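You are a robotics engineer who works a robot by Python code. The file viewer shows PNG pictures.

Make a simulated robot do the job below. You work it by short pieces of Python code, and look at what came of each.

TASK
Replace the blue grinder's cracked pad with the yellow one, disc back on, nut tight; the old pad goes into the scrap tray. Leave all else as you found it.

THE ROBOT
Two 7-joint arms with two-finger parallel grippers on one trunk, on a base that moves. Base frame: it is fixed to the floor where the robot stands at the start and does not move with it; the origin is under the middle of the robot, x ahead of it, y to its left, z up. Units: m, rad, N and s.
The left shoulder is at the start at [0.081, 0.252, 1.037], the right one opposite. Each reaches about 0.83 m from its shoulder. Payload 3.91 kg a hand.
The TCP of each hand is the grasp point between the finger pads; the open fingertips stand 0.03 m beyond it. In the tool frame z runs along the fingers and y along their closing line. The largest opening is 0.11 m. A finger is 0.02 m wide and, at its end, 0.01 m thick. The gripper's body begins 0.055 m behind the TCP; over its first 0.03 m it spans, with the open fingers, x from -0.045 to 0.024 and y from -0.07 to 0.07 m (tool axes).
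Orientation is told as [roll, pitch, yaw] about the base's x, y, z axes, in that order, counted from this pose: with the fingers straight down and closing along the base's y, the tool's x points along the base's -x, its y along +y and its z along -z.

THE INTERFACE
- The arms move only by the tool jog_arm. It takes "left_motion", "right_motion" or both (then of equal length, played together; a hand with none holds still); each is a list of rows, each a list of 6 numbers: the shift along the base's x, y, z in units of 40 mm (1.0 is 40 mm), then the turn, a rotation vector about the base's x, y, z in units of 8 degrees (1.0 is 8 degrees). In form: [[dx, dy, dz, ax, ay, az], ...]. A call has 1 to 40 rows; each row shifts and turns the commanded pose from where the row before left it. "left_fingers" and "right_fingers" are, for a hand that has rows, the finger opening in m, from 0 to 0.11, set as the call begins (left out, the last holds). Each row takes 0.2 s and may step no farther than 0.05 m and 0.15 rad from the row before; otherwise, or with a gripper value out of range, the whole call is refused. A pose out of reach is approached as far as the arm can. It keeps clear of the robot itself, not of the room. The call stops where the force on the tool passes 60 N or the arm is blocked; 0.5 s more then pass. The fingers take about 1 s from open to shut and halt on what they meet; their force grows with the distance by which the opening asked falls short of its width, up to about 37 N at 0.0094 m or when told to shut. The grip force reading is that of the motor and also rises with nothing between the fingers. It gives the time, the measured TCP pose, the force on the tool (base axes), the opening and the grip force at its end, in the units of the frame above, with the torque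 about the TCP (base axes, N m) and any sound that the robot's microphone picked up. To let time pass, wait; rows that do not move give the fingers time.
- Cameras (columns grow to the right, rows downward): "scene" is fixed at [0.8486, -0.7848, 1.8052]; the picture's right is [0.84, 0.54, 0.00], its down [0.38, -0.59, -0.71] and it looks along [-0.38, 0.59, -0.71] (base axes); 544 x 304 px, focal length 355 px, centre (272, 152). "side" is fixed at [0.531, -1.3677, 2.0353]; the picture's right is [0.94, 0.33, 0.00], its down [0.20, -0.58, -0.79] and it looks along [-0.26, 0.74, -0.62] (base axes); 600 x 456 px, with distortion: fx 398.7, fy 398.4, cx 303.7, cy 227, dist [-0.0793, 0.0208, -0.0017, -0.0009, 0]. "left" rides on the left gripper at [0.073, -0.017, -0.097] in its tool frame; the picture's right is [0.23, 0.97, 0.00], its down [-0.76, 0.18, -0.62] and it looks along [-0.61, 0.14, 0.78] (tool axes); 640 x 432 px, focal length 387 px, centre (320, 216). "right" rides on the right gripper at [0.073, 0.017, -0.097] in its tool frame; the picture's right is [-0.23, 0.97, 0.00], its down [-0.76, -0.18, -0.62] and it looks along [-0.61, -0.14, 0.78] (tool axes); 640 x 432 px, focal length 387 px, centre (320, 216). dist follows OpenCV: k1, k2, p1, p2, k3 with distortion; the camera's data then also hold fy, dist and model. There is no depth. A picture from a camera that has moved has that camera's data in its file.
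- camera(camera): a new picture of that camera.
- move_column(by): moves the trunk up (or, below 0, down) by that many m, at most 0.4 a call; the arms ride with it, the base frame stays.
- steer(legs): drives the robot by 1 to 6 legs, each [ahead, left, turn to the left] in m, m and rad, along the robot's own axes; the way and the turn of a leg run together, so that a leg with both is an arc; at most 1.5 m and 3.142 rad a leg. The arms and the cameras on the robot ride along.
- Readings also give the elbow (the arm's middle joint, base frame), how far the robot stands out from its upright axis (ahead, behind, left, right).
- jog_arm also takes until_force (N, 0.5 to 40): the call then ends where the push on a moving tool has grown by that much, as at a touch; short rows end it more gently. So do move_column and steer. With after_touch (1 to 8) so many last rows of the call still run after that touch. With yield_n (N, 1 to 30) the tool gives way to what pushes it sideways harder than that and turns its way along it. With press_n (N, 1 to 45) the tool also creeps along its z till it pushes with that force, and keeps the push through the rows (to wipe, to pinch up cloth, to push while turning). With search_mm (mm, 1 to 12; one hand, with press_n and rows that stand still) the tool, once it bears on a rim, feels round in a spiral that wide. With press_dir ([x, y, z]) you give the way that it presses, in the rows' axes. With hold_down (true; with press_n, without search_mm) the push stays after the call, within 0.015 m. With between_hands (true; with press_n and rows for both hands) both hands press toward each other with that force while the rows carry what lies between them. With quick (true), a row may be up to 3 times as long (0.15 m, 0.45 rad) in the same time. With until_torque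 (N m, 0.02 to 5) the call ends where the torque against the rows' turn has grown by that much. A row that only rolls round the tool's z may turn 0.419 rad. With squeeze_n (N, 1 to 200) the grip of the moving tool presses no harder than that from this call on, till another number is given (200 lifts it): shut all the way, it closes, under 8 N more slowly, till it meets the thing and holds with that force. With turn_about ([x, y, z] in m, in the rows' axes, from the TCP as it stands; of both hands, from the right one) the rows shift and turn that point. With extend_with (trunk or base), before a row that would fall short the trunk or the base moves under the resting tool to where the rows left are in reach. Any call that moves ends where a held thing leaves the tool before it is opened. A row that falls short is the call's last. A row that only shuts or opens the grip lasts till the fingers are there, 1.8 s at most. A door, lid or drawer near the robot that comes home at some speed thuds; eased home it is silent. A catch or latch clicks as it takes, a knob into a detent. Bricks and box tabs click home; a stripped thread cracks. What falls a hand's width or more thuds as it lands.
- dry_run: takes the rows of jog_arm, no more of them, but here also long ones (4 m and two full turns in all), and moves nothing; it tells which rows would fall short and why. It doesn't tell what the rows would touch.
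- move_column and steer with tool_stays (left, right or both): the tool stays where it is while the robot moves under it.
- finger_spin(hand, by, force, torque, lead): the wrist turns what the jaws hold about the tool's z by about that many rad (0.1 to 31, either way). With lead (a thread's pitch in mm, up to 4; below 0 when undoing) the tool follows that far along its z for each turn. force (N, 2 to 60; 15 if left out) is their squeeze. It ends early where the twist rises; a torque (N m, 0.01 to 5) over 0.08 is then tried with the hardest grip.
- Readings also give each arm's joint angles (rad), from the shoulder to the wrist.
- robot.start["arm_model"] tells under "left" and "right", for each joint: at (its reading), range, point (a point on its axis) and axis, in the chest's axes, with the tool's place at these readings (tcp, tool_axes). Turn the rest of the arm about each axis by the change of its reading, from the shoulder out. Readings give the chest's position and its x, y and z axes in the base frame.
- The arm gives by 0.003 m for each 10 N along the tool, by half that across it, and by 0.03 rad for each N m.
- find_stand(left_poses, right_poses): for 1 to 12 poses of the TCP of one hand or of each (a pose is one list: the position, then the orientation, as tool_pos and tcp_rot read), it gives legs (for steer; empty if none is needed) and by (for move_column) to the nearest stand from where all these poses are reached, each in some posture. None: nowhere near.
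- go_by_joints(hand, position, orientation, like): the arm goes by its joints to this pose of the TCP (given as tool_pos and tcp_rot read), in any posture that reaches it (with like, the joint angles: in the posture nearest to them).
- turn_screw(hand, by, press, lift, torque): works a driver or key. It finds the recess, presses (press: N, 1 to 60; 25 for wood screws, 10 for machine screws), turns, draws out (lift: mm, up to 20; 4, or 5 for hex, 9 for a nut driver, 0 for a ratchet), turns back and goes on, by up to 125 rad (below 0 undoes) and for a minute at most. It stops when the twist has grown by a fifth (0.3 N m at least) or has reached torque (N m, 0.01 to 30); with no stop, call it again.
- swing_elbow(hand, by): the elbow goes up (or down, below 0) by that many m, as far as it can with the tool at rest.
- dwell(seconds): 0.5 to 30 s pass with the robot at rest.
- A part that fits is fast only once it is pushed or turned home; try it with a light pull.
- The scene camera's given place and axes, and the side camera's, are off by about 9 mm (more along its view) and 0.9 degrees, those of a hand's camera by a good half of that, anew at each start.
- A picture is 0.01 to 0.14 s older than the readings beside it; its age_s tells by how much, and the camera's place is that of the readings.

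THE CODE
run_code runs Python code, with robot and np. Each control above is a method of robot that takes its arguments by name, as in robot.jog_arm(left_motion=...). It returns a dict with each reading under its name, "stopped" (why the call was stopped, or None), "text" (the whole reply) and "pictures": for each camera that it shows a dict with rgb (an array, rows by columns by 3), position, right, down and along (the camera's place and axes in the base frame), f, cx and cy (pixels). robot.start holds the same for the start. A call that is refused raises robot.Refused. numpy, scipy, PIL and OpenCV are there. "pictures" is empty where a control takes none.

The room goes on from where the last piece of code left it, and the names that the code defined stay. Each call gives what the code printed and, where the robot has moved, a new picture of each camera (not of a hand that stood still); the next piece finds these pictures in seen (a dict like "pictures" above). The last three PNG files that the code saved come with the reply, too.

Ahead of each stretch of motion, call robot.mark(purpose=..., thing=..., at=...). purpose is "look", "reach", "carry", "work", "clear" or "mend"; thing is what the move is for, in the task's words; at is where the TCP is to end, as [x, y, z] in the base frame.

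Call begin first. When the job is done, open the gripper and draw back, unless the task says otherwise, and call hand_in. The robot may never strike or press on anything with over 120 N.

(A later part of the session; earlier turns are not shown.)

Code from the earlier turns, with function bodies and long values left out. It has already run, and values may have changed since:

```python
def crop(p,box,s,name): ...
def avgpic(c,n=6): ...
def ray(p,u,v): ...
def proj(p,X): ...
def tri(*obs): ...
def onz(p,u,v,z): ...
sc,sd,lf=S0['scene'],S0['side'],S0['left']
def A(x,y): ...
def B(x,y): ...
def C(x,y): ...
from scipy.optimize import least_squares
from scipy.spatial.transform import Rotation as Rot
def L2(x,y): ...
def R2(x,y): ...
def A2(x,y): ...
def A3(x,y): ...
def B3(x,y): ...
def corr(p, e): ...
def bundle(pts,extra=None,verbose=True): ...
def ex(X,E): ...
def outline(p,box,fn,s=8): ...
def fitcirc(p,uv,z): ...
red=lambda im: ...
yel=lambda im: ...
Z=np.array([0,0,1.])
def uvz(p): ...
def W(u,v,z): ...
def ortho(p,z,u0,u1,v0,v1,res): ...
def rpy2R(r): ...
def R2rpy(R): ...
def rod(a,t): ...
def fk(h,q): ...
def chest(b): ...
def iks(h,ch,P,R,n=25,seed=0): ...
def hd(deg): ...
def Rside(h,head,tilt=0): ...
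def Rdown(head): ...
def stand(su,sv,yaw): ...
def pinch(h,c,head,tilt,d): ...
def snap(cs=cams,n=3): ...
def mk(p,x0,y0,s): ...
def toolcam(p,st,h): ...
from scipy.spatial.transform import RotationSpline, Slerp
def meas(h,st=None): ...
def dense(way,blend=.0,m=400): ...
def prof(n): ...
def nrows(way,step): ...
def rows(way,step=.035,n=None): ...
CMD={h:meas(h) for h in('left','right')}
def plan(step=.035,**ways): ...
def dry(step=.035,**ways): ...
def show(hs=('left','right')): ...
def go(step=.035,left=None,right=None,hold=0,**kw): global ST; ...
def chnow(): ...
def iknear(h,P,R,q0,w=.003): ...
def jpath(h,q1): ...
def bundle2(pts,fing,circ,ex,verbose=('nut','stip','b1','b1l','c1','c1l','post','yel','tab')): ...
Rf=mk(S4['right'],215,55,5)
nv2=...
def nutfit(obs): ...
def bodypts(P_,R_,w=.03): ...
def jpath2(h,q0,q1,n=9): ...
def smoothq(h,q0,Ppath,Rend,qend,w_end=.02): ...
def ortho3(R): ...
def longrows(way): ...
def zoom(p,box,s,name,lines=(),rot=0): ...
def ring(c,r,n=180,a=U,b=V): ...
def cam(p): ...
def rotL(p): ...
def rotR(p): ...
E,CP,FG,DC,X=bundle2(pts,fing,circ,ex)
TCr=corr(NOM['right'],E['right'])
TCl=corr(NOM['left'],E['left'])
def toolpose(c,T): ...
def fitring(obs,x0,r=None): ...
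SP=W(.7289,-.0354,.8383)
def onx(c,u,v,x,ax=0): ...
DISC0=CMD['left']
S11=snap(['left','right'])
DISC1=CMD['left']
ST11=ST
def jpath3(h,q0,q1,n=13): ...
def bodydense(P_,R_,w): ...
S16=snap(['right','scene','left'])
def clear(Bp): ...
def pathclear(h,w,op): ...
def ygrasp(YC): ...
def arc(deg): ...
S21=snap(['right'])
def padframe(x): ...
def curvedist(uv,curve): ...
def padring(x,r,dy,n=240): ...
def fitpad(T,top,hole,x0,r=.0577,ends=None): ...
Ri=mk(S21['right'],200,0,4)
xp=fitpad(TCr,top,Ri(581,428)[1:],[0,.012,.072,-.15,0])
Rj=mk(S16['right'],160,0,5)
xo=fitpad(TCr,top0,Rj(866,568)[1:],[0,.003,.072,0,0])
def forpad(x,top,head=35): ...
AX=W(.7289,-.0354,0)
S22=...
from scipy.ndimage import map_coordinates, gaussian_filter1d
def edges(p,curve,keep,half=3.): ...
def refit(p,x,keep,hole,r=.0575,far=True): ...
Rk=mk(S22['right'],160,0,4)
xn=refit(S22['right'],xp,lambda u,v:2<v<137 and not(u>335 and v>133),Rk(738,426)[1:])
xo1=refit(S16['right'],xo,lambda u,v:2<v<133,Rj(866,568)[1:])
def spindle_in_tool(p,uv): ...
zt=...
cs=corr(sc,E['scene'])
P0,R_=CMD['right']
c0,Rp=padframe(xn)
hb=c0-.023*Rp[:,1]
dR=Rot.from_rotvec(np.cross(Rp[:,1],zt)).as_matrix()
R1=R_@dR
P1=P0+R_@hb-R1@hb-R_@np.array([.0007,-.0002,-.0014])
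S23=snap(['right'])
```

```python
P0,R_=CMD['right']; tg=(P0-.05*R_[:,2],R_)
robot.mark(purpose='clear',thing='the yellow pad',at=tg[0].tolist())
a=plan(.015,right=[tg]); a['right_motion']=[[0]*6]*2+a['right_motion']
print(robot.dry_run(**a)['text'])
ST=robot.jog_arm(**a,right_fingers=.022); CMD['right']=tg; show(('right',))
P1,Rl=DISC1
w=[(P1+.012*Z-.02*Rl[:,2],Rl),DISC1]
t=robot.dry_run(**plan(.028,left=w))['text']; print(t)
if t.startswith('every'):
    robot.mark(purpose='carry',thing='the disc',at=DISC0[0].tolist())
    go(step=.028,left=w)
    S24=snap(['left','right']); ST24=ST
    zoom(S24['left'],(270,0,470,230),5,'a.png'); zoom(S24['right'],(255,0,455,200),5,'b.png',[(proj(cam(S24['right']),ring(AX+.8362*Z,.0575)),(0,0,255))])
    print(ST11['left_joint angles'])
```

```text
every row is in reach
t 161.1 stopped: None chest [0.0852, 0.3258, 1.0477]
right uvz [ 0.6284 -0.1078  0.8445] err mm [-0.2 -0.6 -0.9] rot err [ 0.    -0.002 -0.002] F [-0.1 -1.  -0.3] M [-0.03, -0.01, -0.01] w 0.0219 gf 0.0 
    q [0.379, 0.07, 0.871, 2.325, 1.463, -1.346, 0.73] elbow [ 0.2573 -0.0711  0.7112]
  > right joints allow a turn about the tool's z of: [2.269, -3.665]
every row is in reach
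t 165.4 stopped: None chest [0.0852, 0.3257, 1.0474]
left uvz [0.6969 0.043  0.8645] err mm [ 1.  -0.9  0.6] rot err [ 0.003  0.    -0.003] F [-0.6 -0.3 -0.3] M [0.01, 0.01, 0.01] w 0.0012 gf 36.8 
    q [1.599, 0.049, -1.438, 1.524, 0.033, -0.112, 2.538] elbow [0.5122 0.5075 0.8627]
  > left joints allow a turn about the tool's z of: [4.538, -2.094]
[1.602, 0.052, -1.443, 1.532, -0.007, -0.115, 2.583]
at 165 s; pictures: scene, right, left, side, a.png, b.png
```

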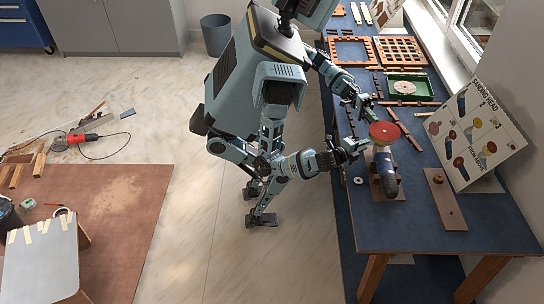

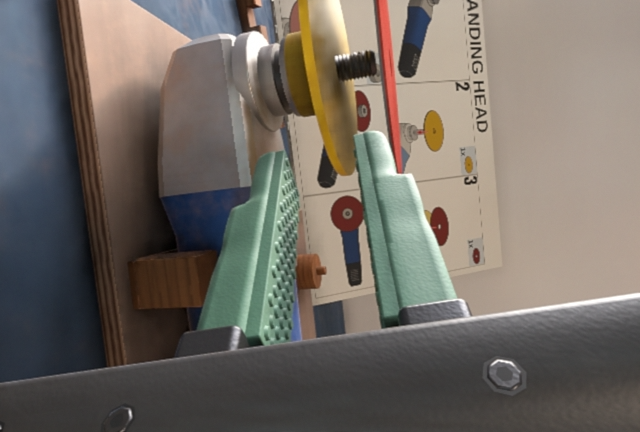

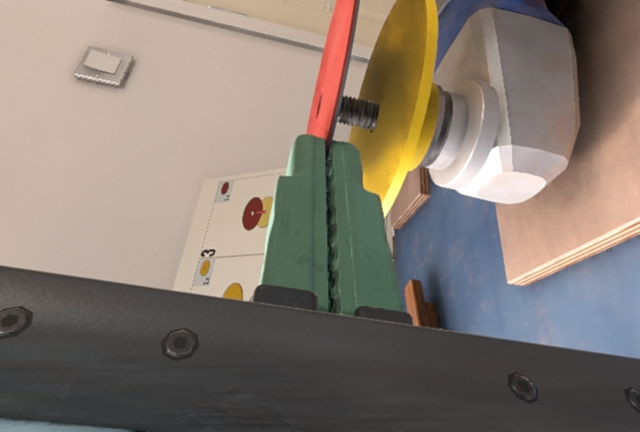

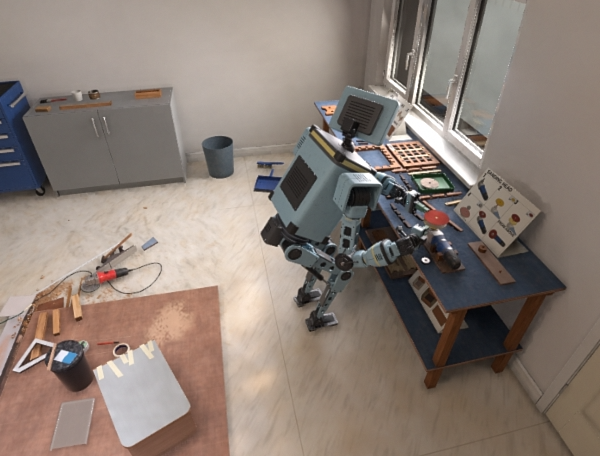

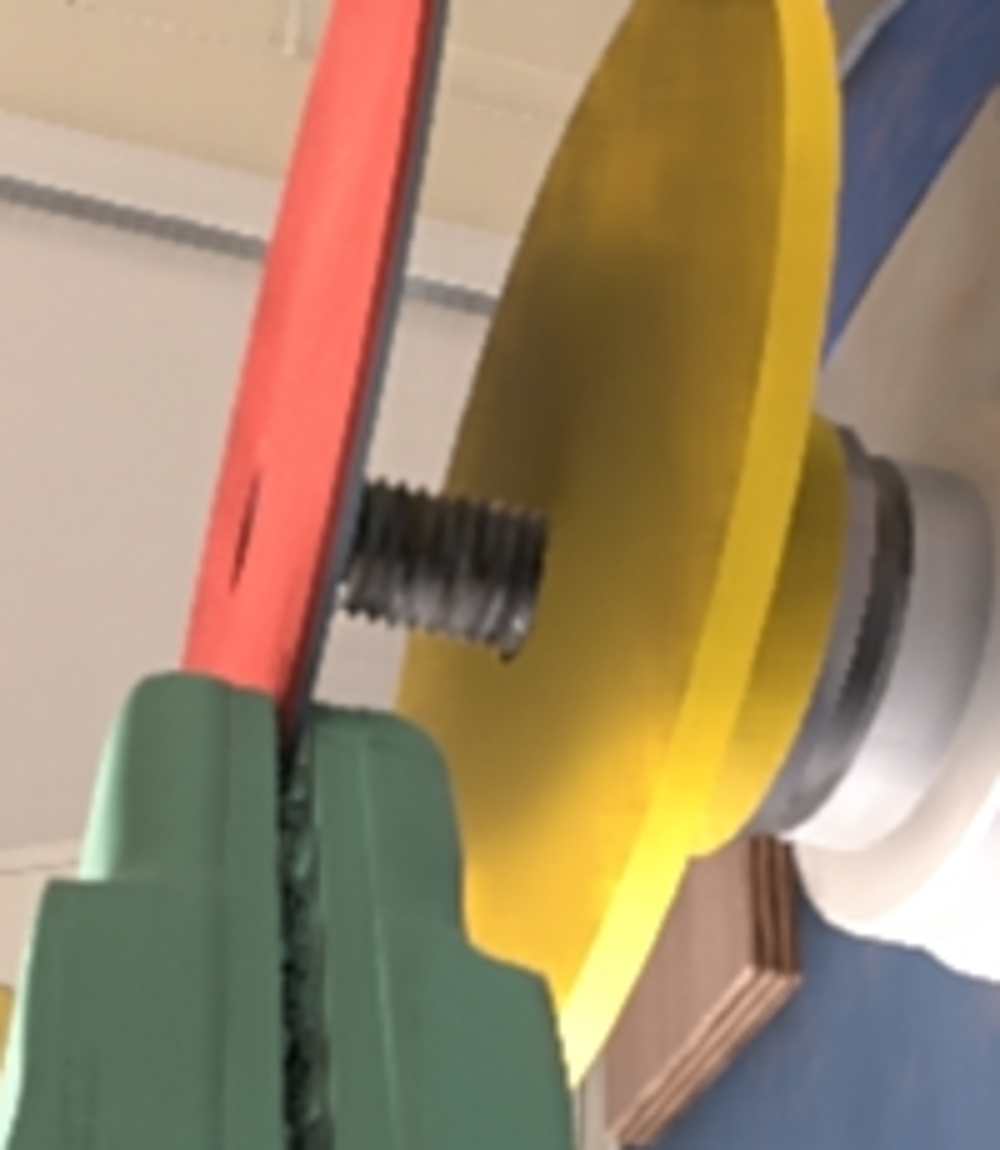

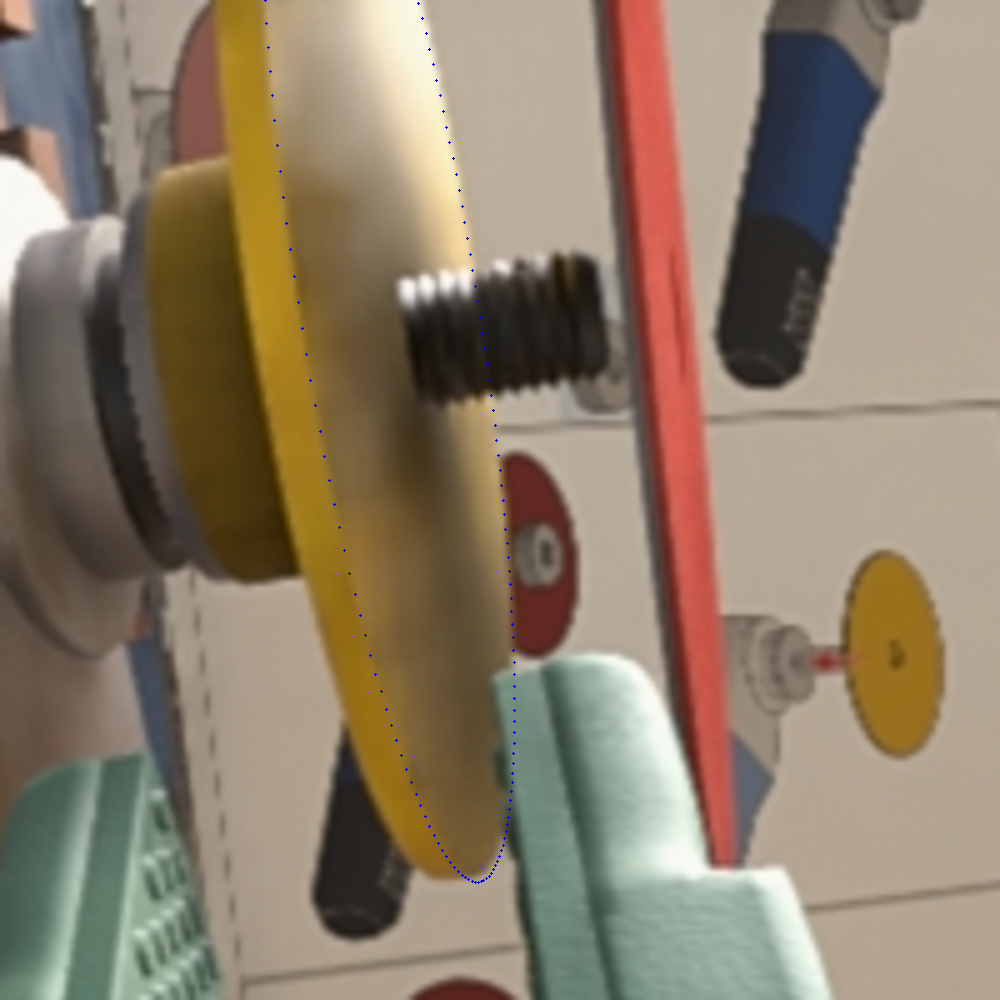

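```python
zoom(S24['right'],(325,35,405,95),14,'a.png'); zoom(S24['left'],(305,80,385,140),14,'b.png'); zoom(S11['left'],(305,80,385,140),14,'c.png')
for s_ in(ST11,ST24):
    c,cr=np.array(s_['chest position']),np.array(s_['chest axes']).T; print(uvz(c+cr@fk('left',s_['left_joint angles'])[0]))
for s_ in(S11,S24): print(uvz(toolpose(cam(s_['left']),TCl)[0]))
```

```text
[0.6953 0.0433 0.8638]
[0.6963 0.043  0.8641]
[0.6966 0.0438 0.8633]
[0.6966 0.0437 0.864 ]
at 165 s; pictures: a.png, b.png, c.png
```

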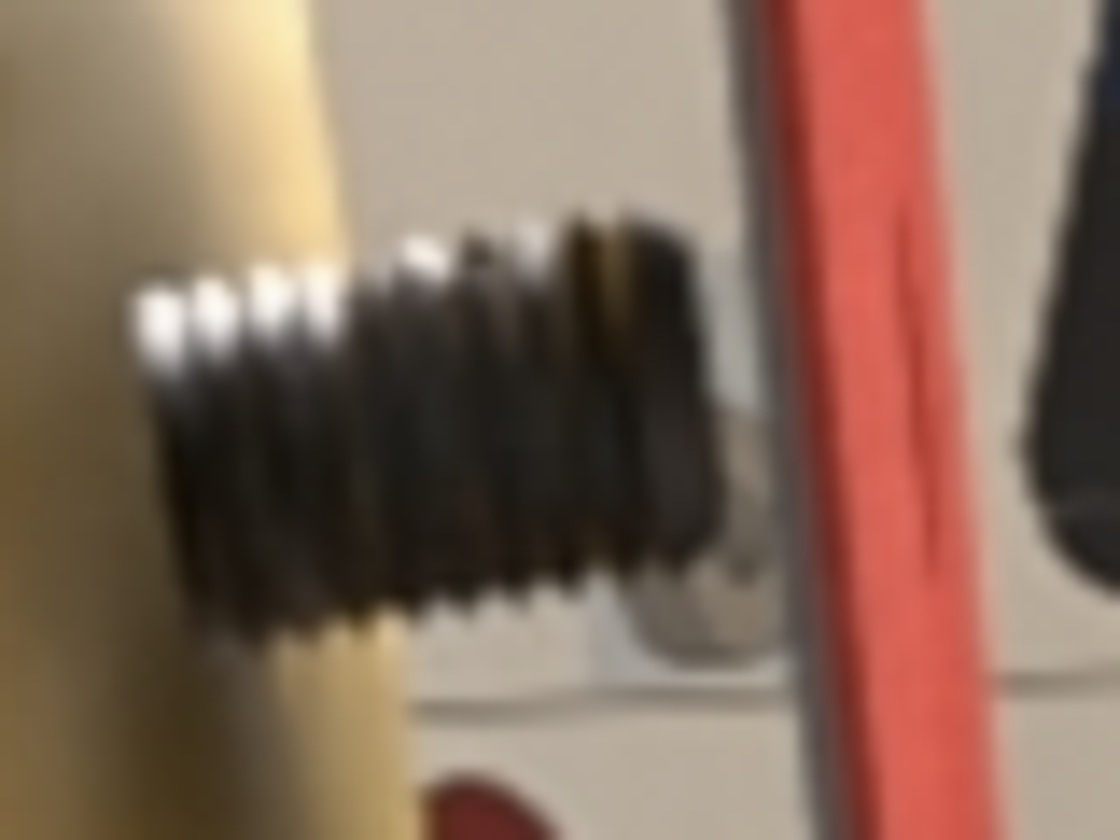

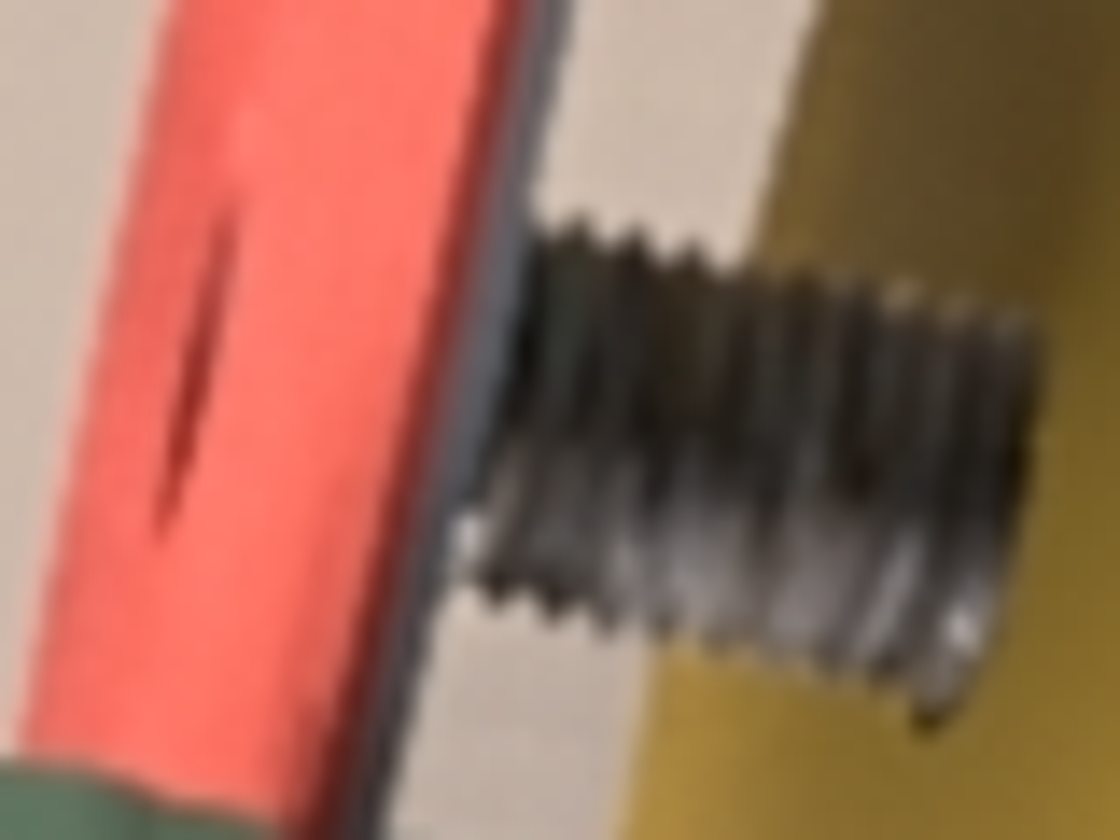

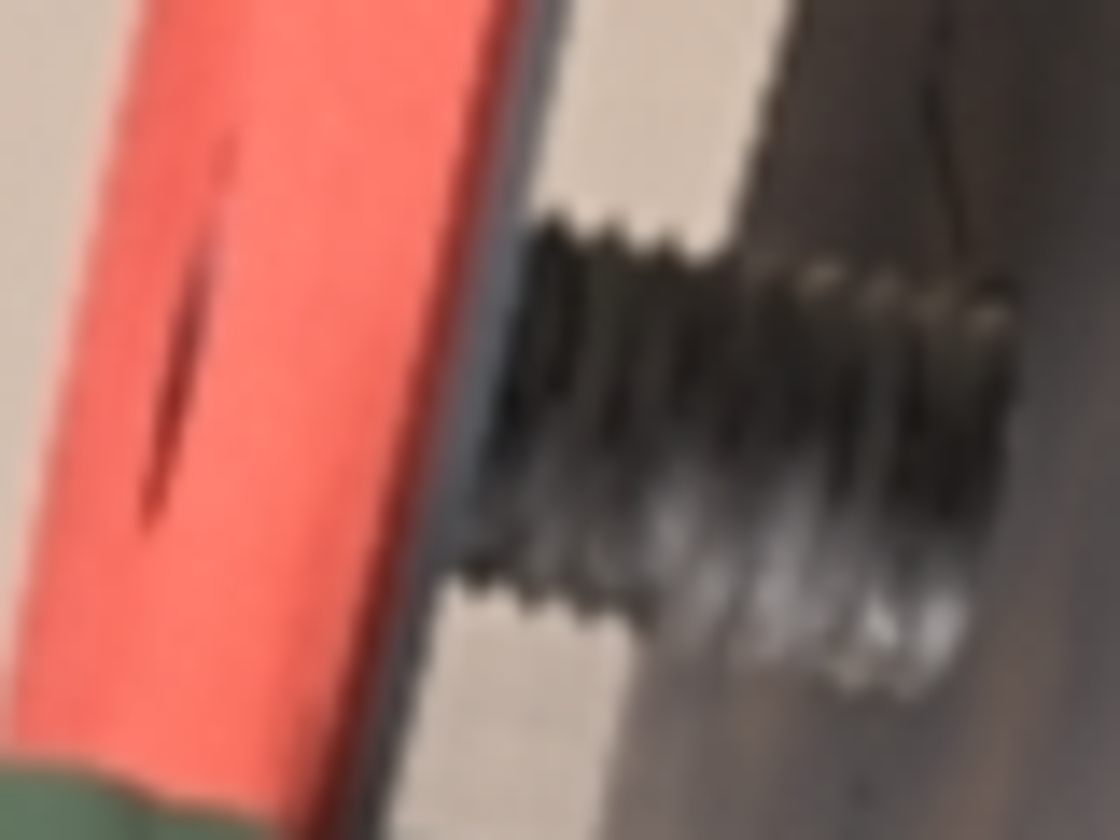

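```python
P1,Rl=CMD['left']; d=W(-.0013,.0005,0)
rw=[np.r_[(d/2-.001*Z)/.04,0,0,0].tolist()]*2+[[0,0,-.0015/.04,0,0,0]]*8+[[0,0,-.002/.04,0,0,0]]*5+[[0,0,-.001/.04,0,0,0]]*3+[[0]*6]*2
ST=robot.jog_arm(left_motion=rw,until_force=3.5); CMD['left']=(P1+d-.027*Z,Rl); show(('left',))
S25=snap(['left','right'])
zoom(S25['left'],(270,0,470,230),5,'a.png'); zoom(S25['right'],(255,0,455,200),5,'b.png')
```

```text
t 169.6 stopped: None chest [0.0852, 0.3258, 1.0474]
left uvz [0.6946 0.0443 0.8381] err mm [ 0.  -0.1  1.2] rot err [ 0.002 -0.001 -0.003] F [-0.6  0.2 -0.2] M [-0.02, -0.03, 0.01] w 0.0012 gf 37.1 
    q [1.534, 0.044, -1.428, 1.485, 0.007, -0.066, 2.499] elbow [0.5027 0.5017 0.844 ]
  > left_mean force: [-0.41, -0.32, 0.48]
  > right_mean force: [0.13, -0.08, 0.47]
  > left joints allow a turn about the tool's z of: [5.236, -2.269]
at 170 s; pictures: scene, left, side, a.png, b.png
```

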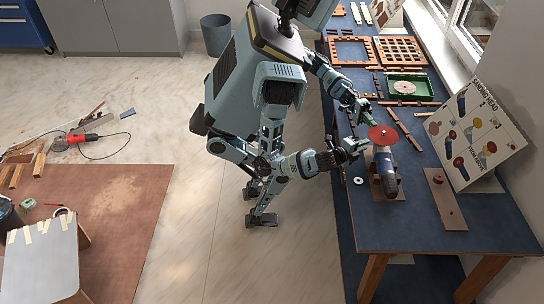

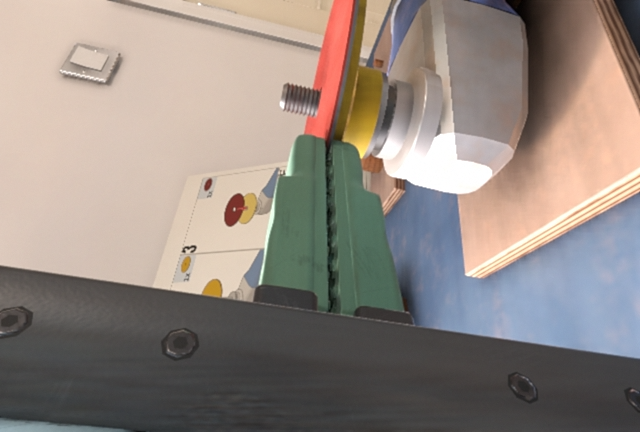

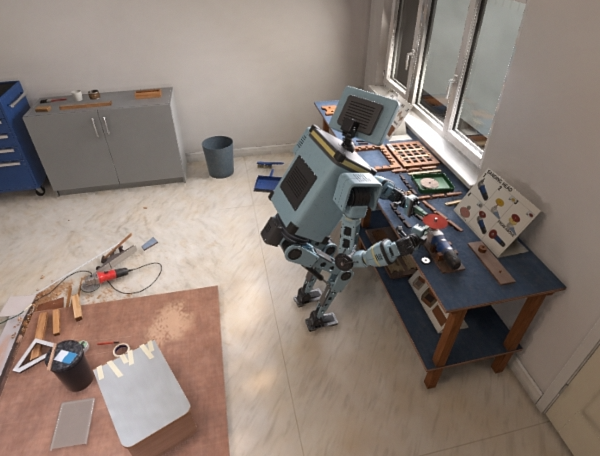

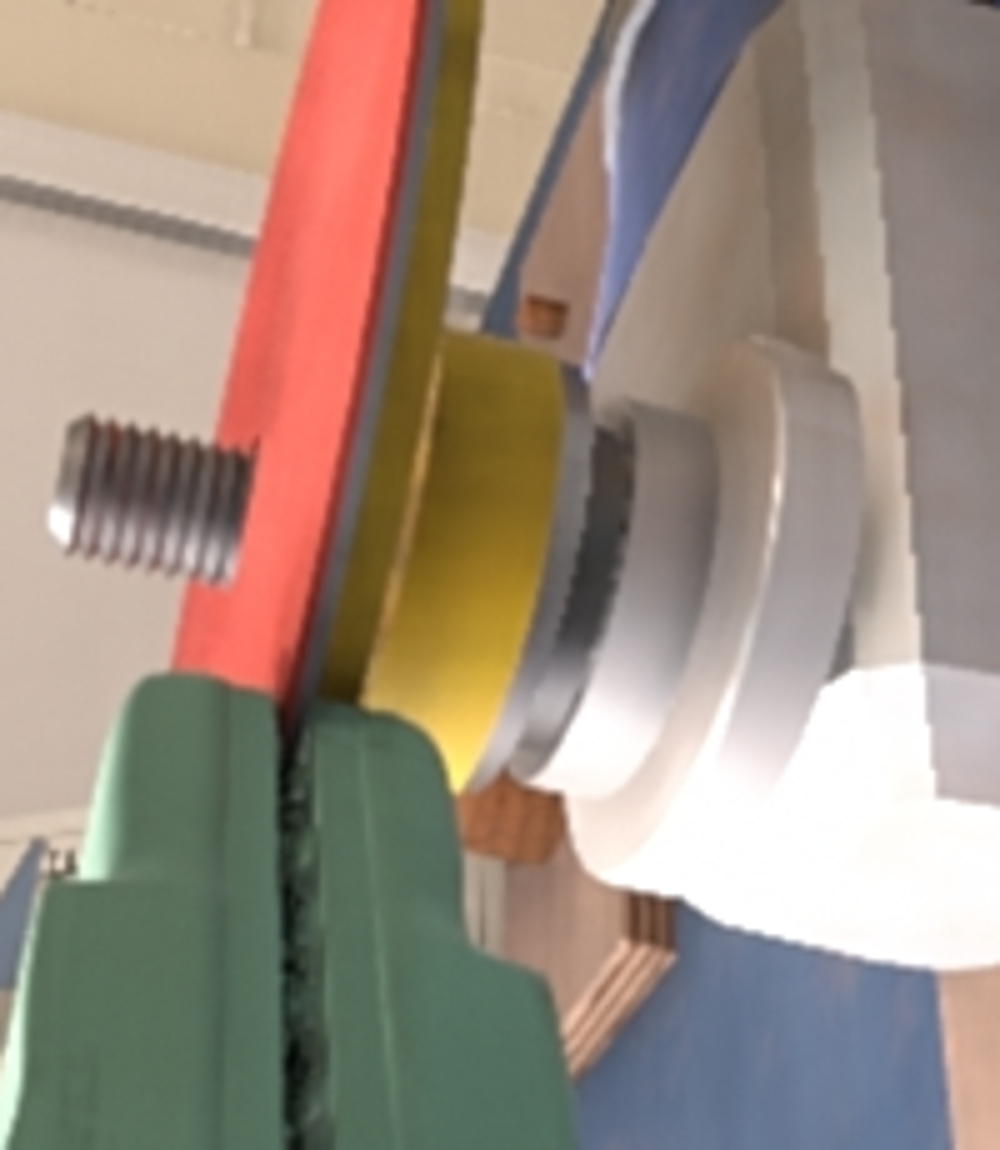

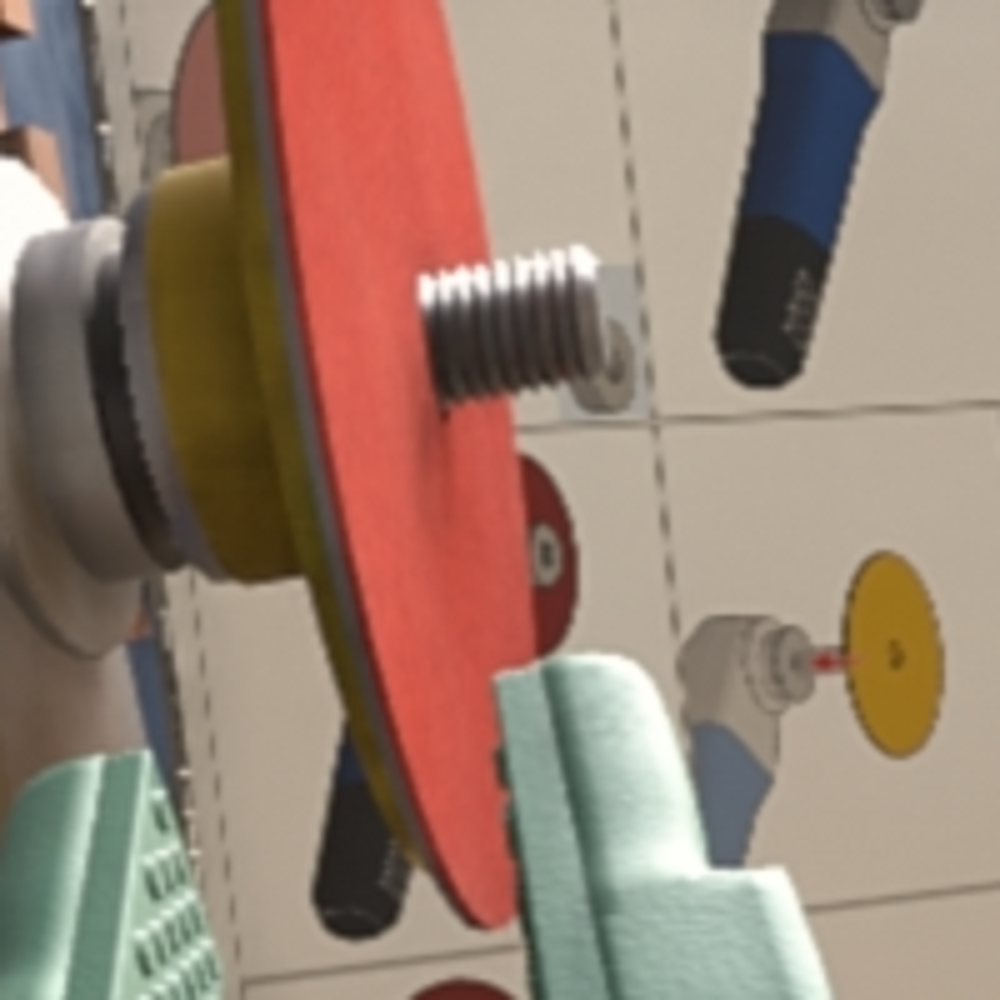

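```python
P0,Rl=CMD['left']
w=[(P0-.02*Rl[:,2],Rl),pinch('left',SP+.035*Z,-68,0,.19)]
robot.mark(purpose='clear',thing='the disc',at=w[-1][0].tolist())
a=plan(.025,left=w); a['left_motion']=[[0]*6]*2+a['left_motion']
ST=robot.jog_arm(**a,left_fingers=.03); CMD['left']=w[-1]; show(('left',))
NP=W(.6218,-.191,.752); RN=Rdown(3)
Rm=Slerp([0,1],Rot.from_matrix([CMD['right'][1],RN]))
w=[(W(.617,-.165,.835),Rm(.65).as_matrix()),(NP+.032*Z,RN)]
print(pathclear('right',w,.048))
rest=[(NP,RN),(NP+.08*Z,RN),(W(.68,-.11,.90),RN),(AX+.90*Z,RN),(AX+.872*Z,RN),(AX+.872*Z,Rdown(-80)),(AX+.872*Z,Rdown(-120))]
print(robot.dry_run(**plan(.04,right=w))['text']); print(robot.dry_run(right_motion=longrows([CMD['right']]+w+rest))['text'])
```

```text
t 172.2 stopped: None chest [0.0852, 0.3258, 1.0474]
left uvz [0.6581 0.1396 0.8731] err mm [ 0.4 -1.1 -0.2] rot err [ 0.003  0.    -0.003] F [0.3 1.  0. ] M [0.02, 0.01, 0.01] w 0.0298 gf 0.1 
    q [1.569, 0.36, -1.419, 1.883, 0.098, -0.159, 2.491] elbow [0.4829 0.6054 0.8588]
  > left joints allow a turn about the tool's z of: [6.283, -2.269]
{'spindle': 0.0839, 'grinder': 0.0376, 'blocks': 0.0298, 'bench': 0.0335}
every row is in reach
every row is in reach
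at 172 s; pictures: scene, left, side
```

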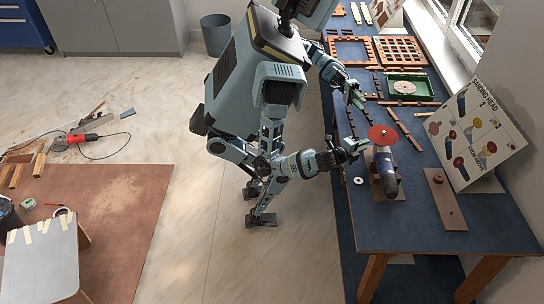

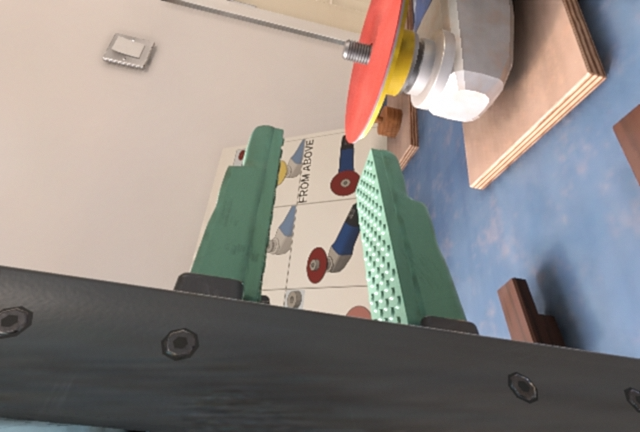

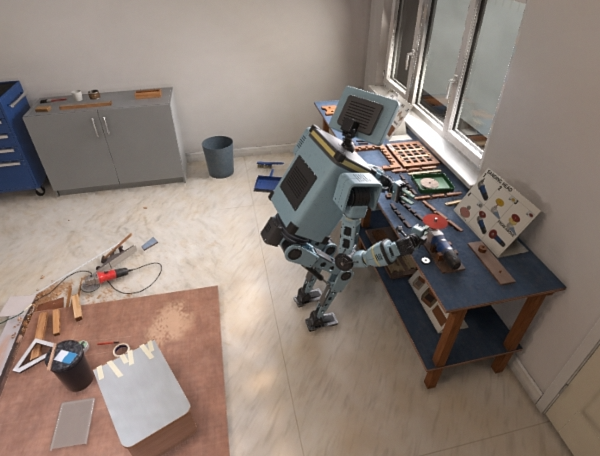

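```python
robot.mark(purpose='reach',thing='the nut',at=NP.tolist())
go(step=.04,right=w,right_fingers=.05)
S26=snap(['right']); ST26=ST; c_=cam(S26['right'])
zoom(S26['right'],(245,60,415,220),6,'a.png',[(proj(c_,ring(W(.6222,-.191,.7345),.0192,60)),(0,255,0))])
```

```text
t 176.0 stopped: None chest [0.0852, 0.3258, 1.0477]
right uvz [ 0.6215 -0.1912  0.7837] err mm [-0.3 -0.2 -0.3] rot err [-0.001  0.002  0.001] F [ 0.8 -0.6  0.1] M [-0.03, 0.02, -0.03] w 0.0502 gf 0.0 
    q [0.33, 1.29, 0.243, 2.101, 1.323, -1.688, 0.531] elbow [ 0.3503 -0.3365  0.9452]
  > right joints allow a turn about the tool's z of: [2.443, -3.491]
at 176 s; pictures: scene, right, side, a.png
```

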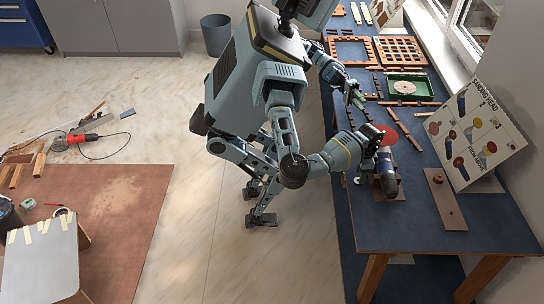

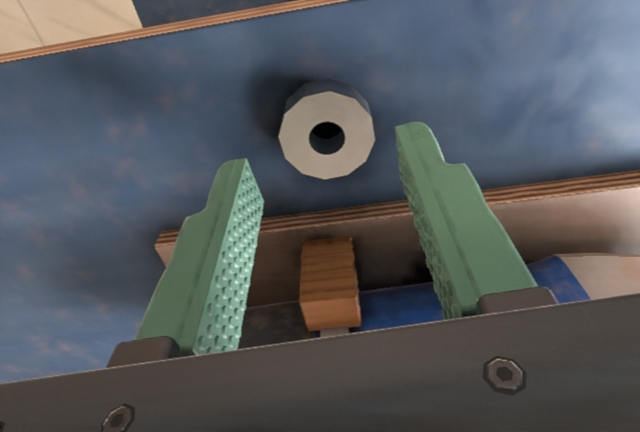

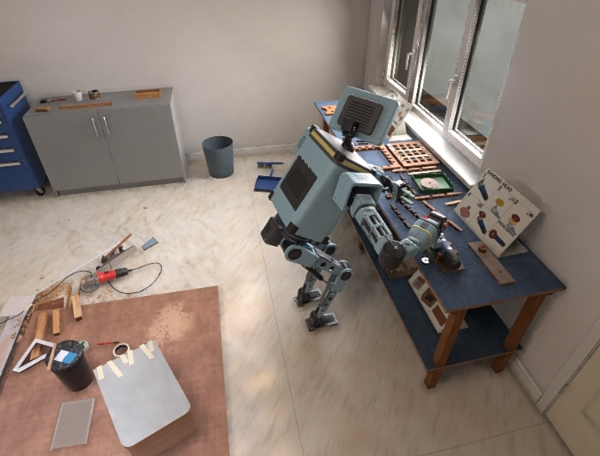

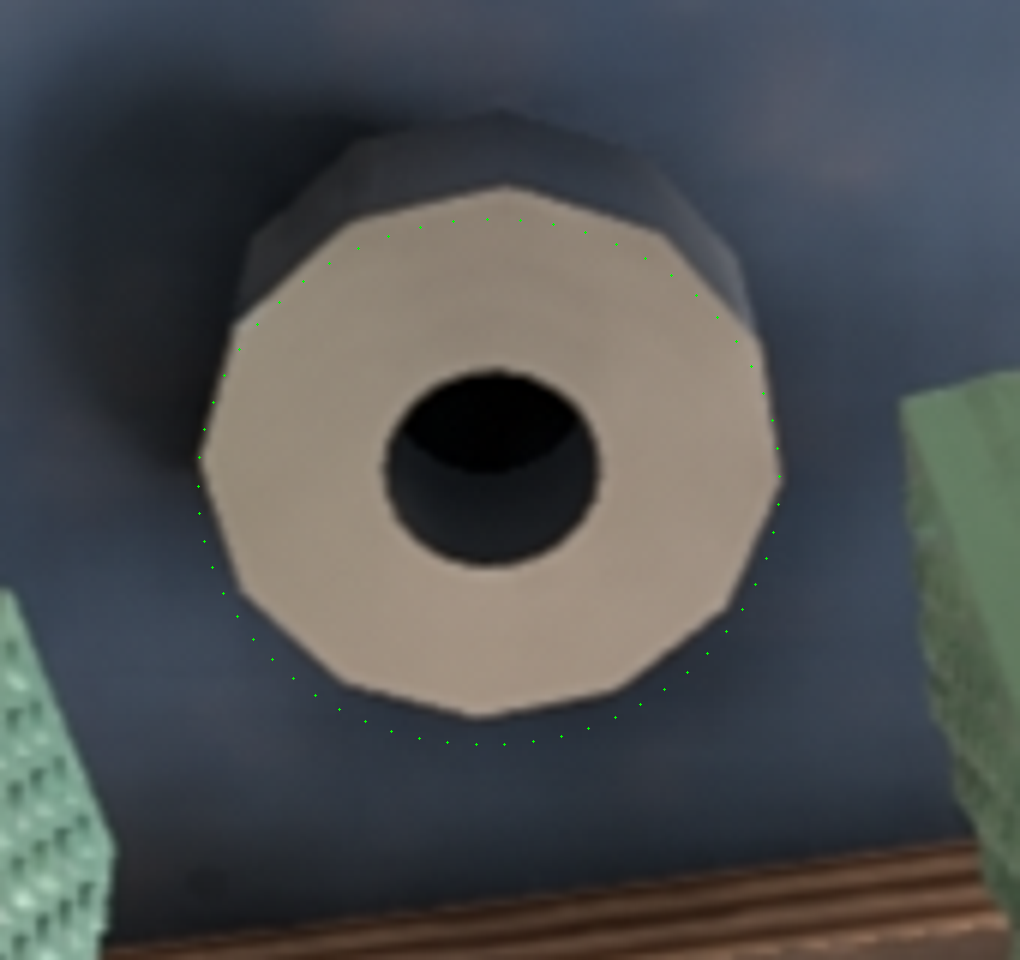

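```python
def nutpose(obs,r=None):
    def at(z):
        Q=np.array([(lambda o,d:o+d*(z-o[2])/d[2])(*ray(TCr,*a[1:])) for a in obs]); c=Q.mean(0); return c,np.linalg.norm(Q-c,axis=1).mean(),(np.degrees(np.arctan2((Q-c)[:,1],(Q-c)[:,0]))%30).mean()
    r0,r1=at(.02)[1],at(.05)[1]; return at(.02+.03*(r-r0)/(r1-r0))
for r_ in(.0191,.0192,.0193): print(r_,nutpose([Rf(*a) for a in nv2],r_))
Rl_=mk(S26['right'],245,60,6)
nv3=[(507,185),(663,232),(761,342),(783,481),(729,607),(619,691),(479,718),(343,681),(240,591),(198,459),(236,324),(349,223)]
c_n,_,ang=nutpose([Rl_(*a) for a in nv3],.0192); print(c_n,ang)
P0,R_=CMD['right']; tg=(P0+R_@(c_n-[0,0,.018]),R_); print(uvz(tg[0]))
assert tg[0][2]>.7505
go(step=.012,right=[tg],right_fingers=.046)
S27=snap(['right']); zoom(S27['right'],(215,55,435,240),5,'a.png',[(proj(TCr,ring(np.array([0,0,.018]),.0192,60,np.array([1.,0,0]),np.array([0,1.,0]))),(0,255,0))])
```

```text
0.0191 (array([-0.00010994, -0.00052182,  0.01871729]), np.float64(0.01909999999999999), np.float64(14.668613909924353))
0.0192 (array([-0.00047661, -0.00059604,  0.01928581]), np.float64(0.01919999999999999), np.float64(14.668613909924355))
0.0193 (array([-0.00084327, -0.00067027,  0.01985434]), np.float64(0.019299999999999994), np.float64(14.668613909924353))
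[0.00018812 0.00106985 0.04869956] 15.34577084552375
[ 0.6216 -0.1899  0.7533]
t 177.1 stopped: None chest [0.0852, 0.3257, 1.0477]
right uvz [ 0.6213 -0.189   0.754 ] err mm [-0.3  1.   0.7] rot err [-0.001  0.002  0.001] F [ 0.8 -0.4  0.2] M [0.01, 0.04, -0.02] w 0.046 gf 0.1 
    q [0.333, 1.267, 0.161, 2.08, 1.264, -1.625, 0.524] elbow [ 0.3489 -0.3346  0.9387]
  > right joints allow a turn about the tool's z of: [2.618, -3.491]
at 177 s; pictures: scene, right, side, a.png
```

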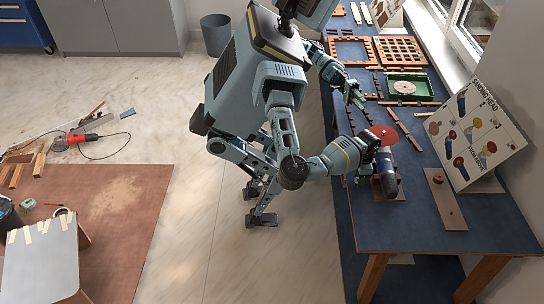

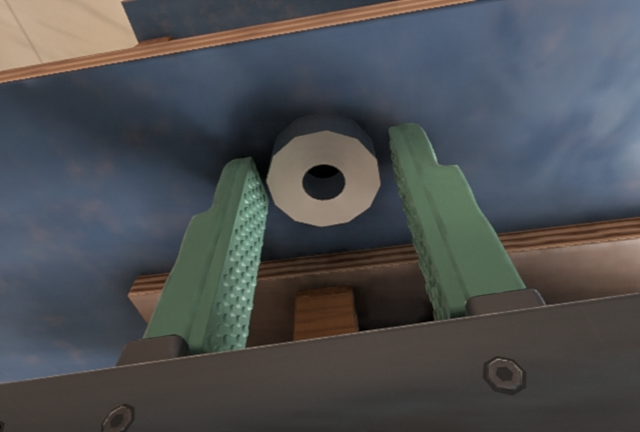

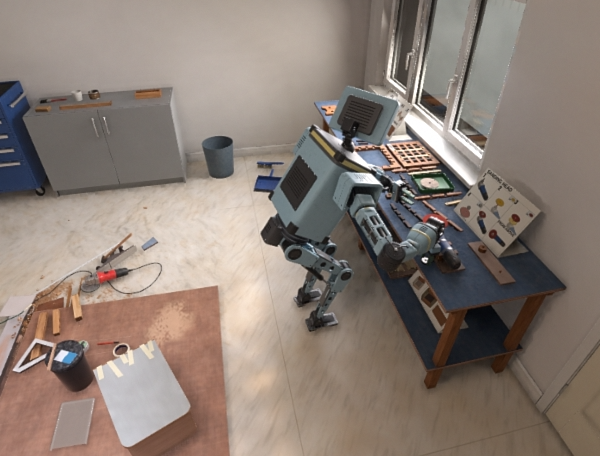

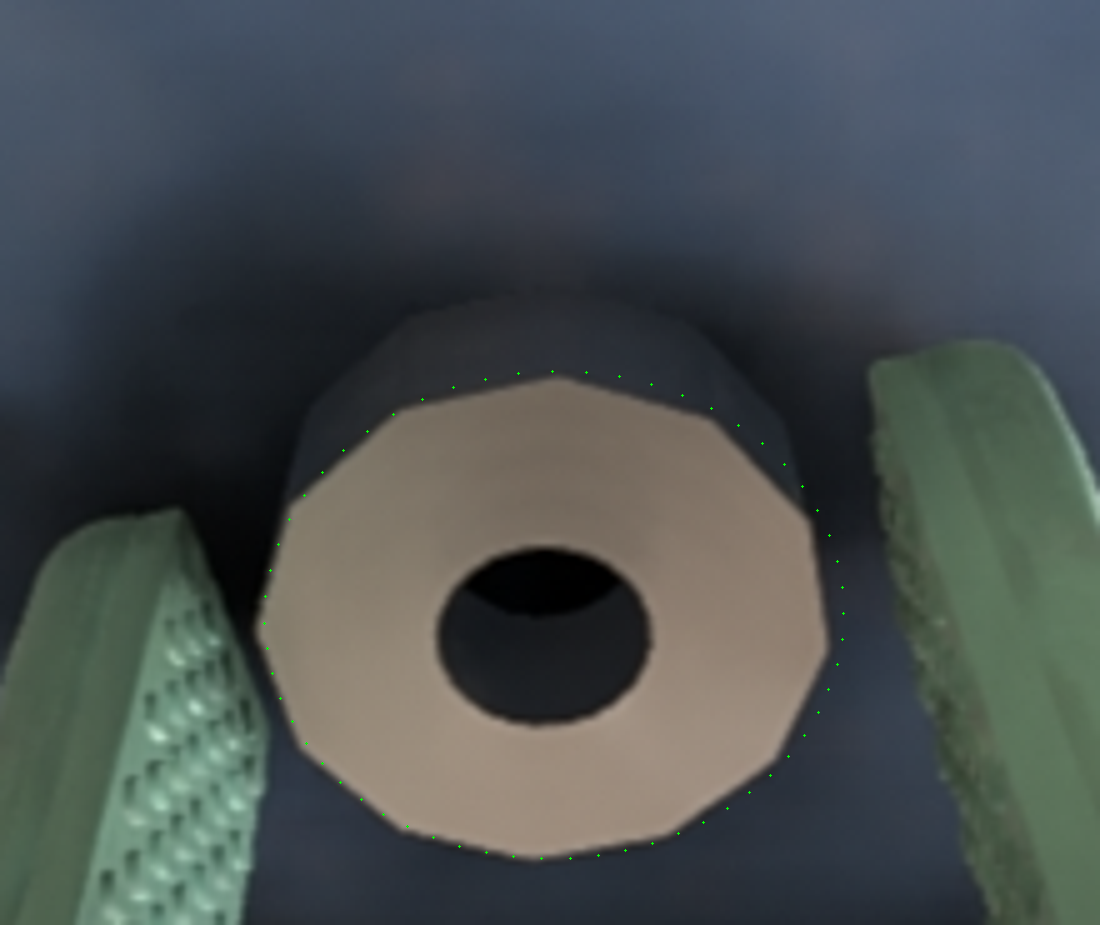

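```python
ST=robot.jog_arm(right_motion=[[0]*6]*2,right_fingers=0); show(('right',))
P0,R_=CMD['right']; RT=Rdown(50); AXN=W(.7291,-.0357,0)
w=[(P0+.075*Z+W(.001,.002,0),Rdown(5)),(W(.675,-.115,.902),Rdown(28)),(AXN+.902*Z-.004*hd(55),Rdown(48)),(AXN+.8935*Z,RT)]
t=robot.dry_run(**plan(.03,right=w))['text']; print(t,pathclear('right',w,.036))
assert t.startswith('every') and .034<ST['right_grip_width']<.039
robot.mark(purpose='carry',thing='the nut',at=(AXN+.885*Z).tolist())
go(step=.03,right=w)
S28=snap(['right','left']); ST28=ST
zoom(S28['right'],(150,0,500,280),3.5,'a.png',[(proj(TCr,ring(np.array([0,0,.018]),.0192,60,np.array([1.,0,0]),np.array([0,1.,0]))),(0,255,0)),(proj(cam(S28['right']),ring(SP,.0628)),(0,255,255))])
zoom(S28['left'],(280,0,420,120),8,'b.png',[(proj(cam(S28['left']),AX+np.outer(np.linspace(.838,.89,27),Z)),(0,0,255))])
```

```text
t 178.1 stopped: None chest [0.0851, 0.3257, 1.0477]
right uvz [ 0.6207 -0.189   0.7541] err mm [-0.9  1.   0.8] rot err [-0.001  0.001  0.001] F [-0.3  0.2  0.9] M [0.0, 0.01, 0.04] w 0.0363 gf 37.2 
    q [0.328, 1.265, 0.168, 2.084, 1.262, -1.625, 0.524] elbow [ 0.3468 -0.3314  0.9348]
  > left_mean force: [0.09, -0.18, 0.09]
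  > right_mean force: [-0.02, -0.16, 0.1]
  > right joints allow a turn about the tool's z of: [2.618, -3.491]
every row is in reach {'spindle': 0.0147, 'grinder': 0.0219, 'blocks': 0.0243, 'bench': 0.0028}
t 181.4 stopped: None chest [0.0854, 0.3259, 1.047]
right uvz [ 0.7292 -0.0353  0.8933] err mm [ 0.1  0.4 -0.2] rot err [0.002 0.004 0.   ] F [-0.5  0.4 -0.8] M [0.0, -0.02, 0.01] w 0.0363 gf 37.5 
    q [-0.18, 2.299, 0.623, 1.854, 2.005, -1.183, -0.058] elbow [ 0.5125 -0.2265  1.1885]
  > right joints allow a turn about the tool's z of: [3.142, -2.967]
at 181 s; pictures: scene, right, side, a.png, b.png
```

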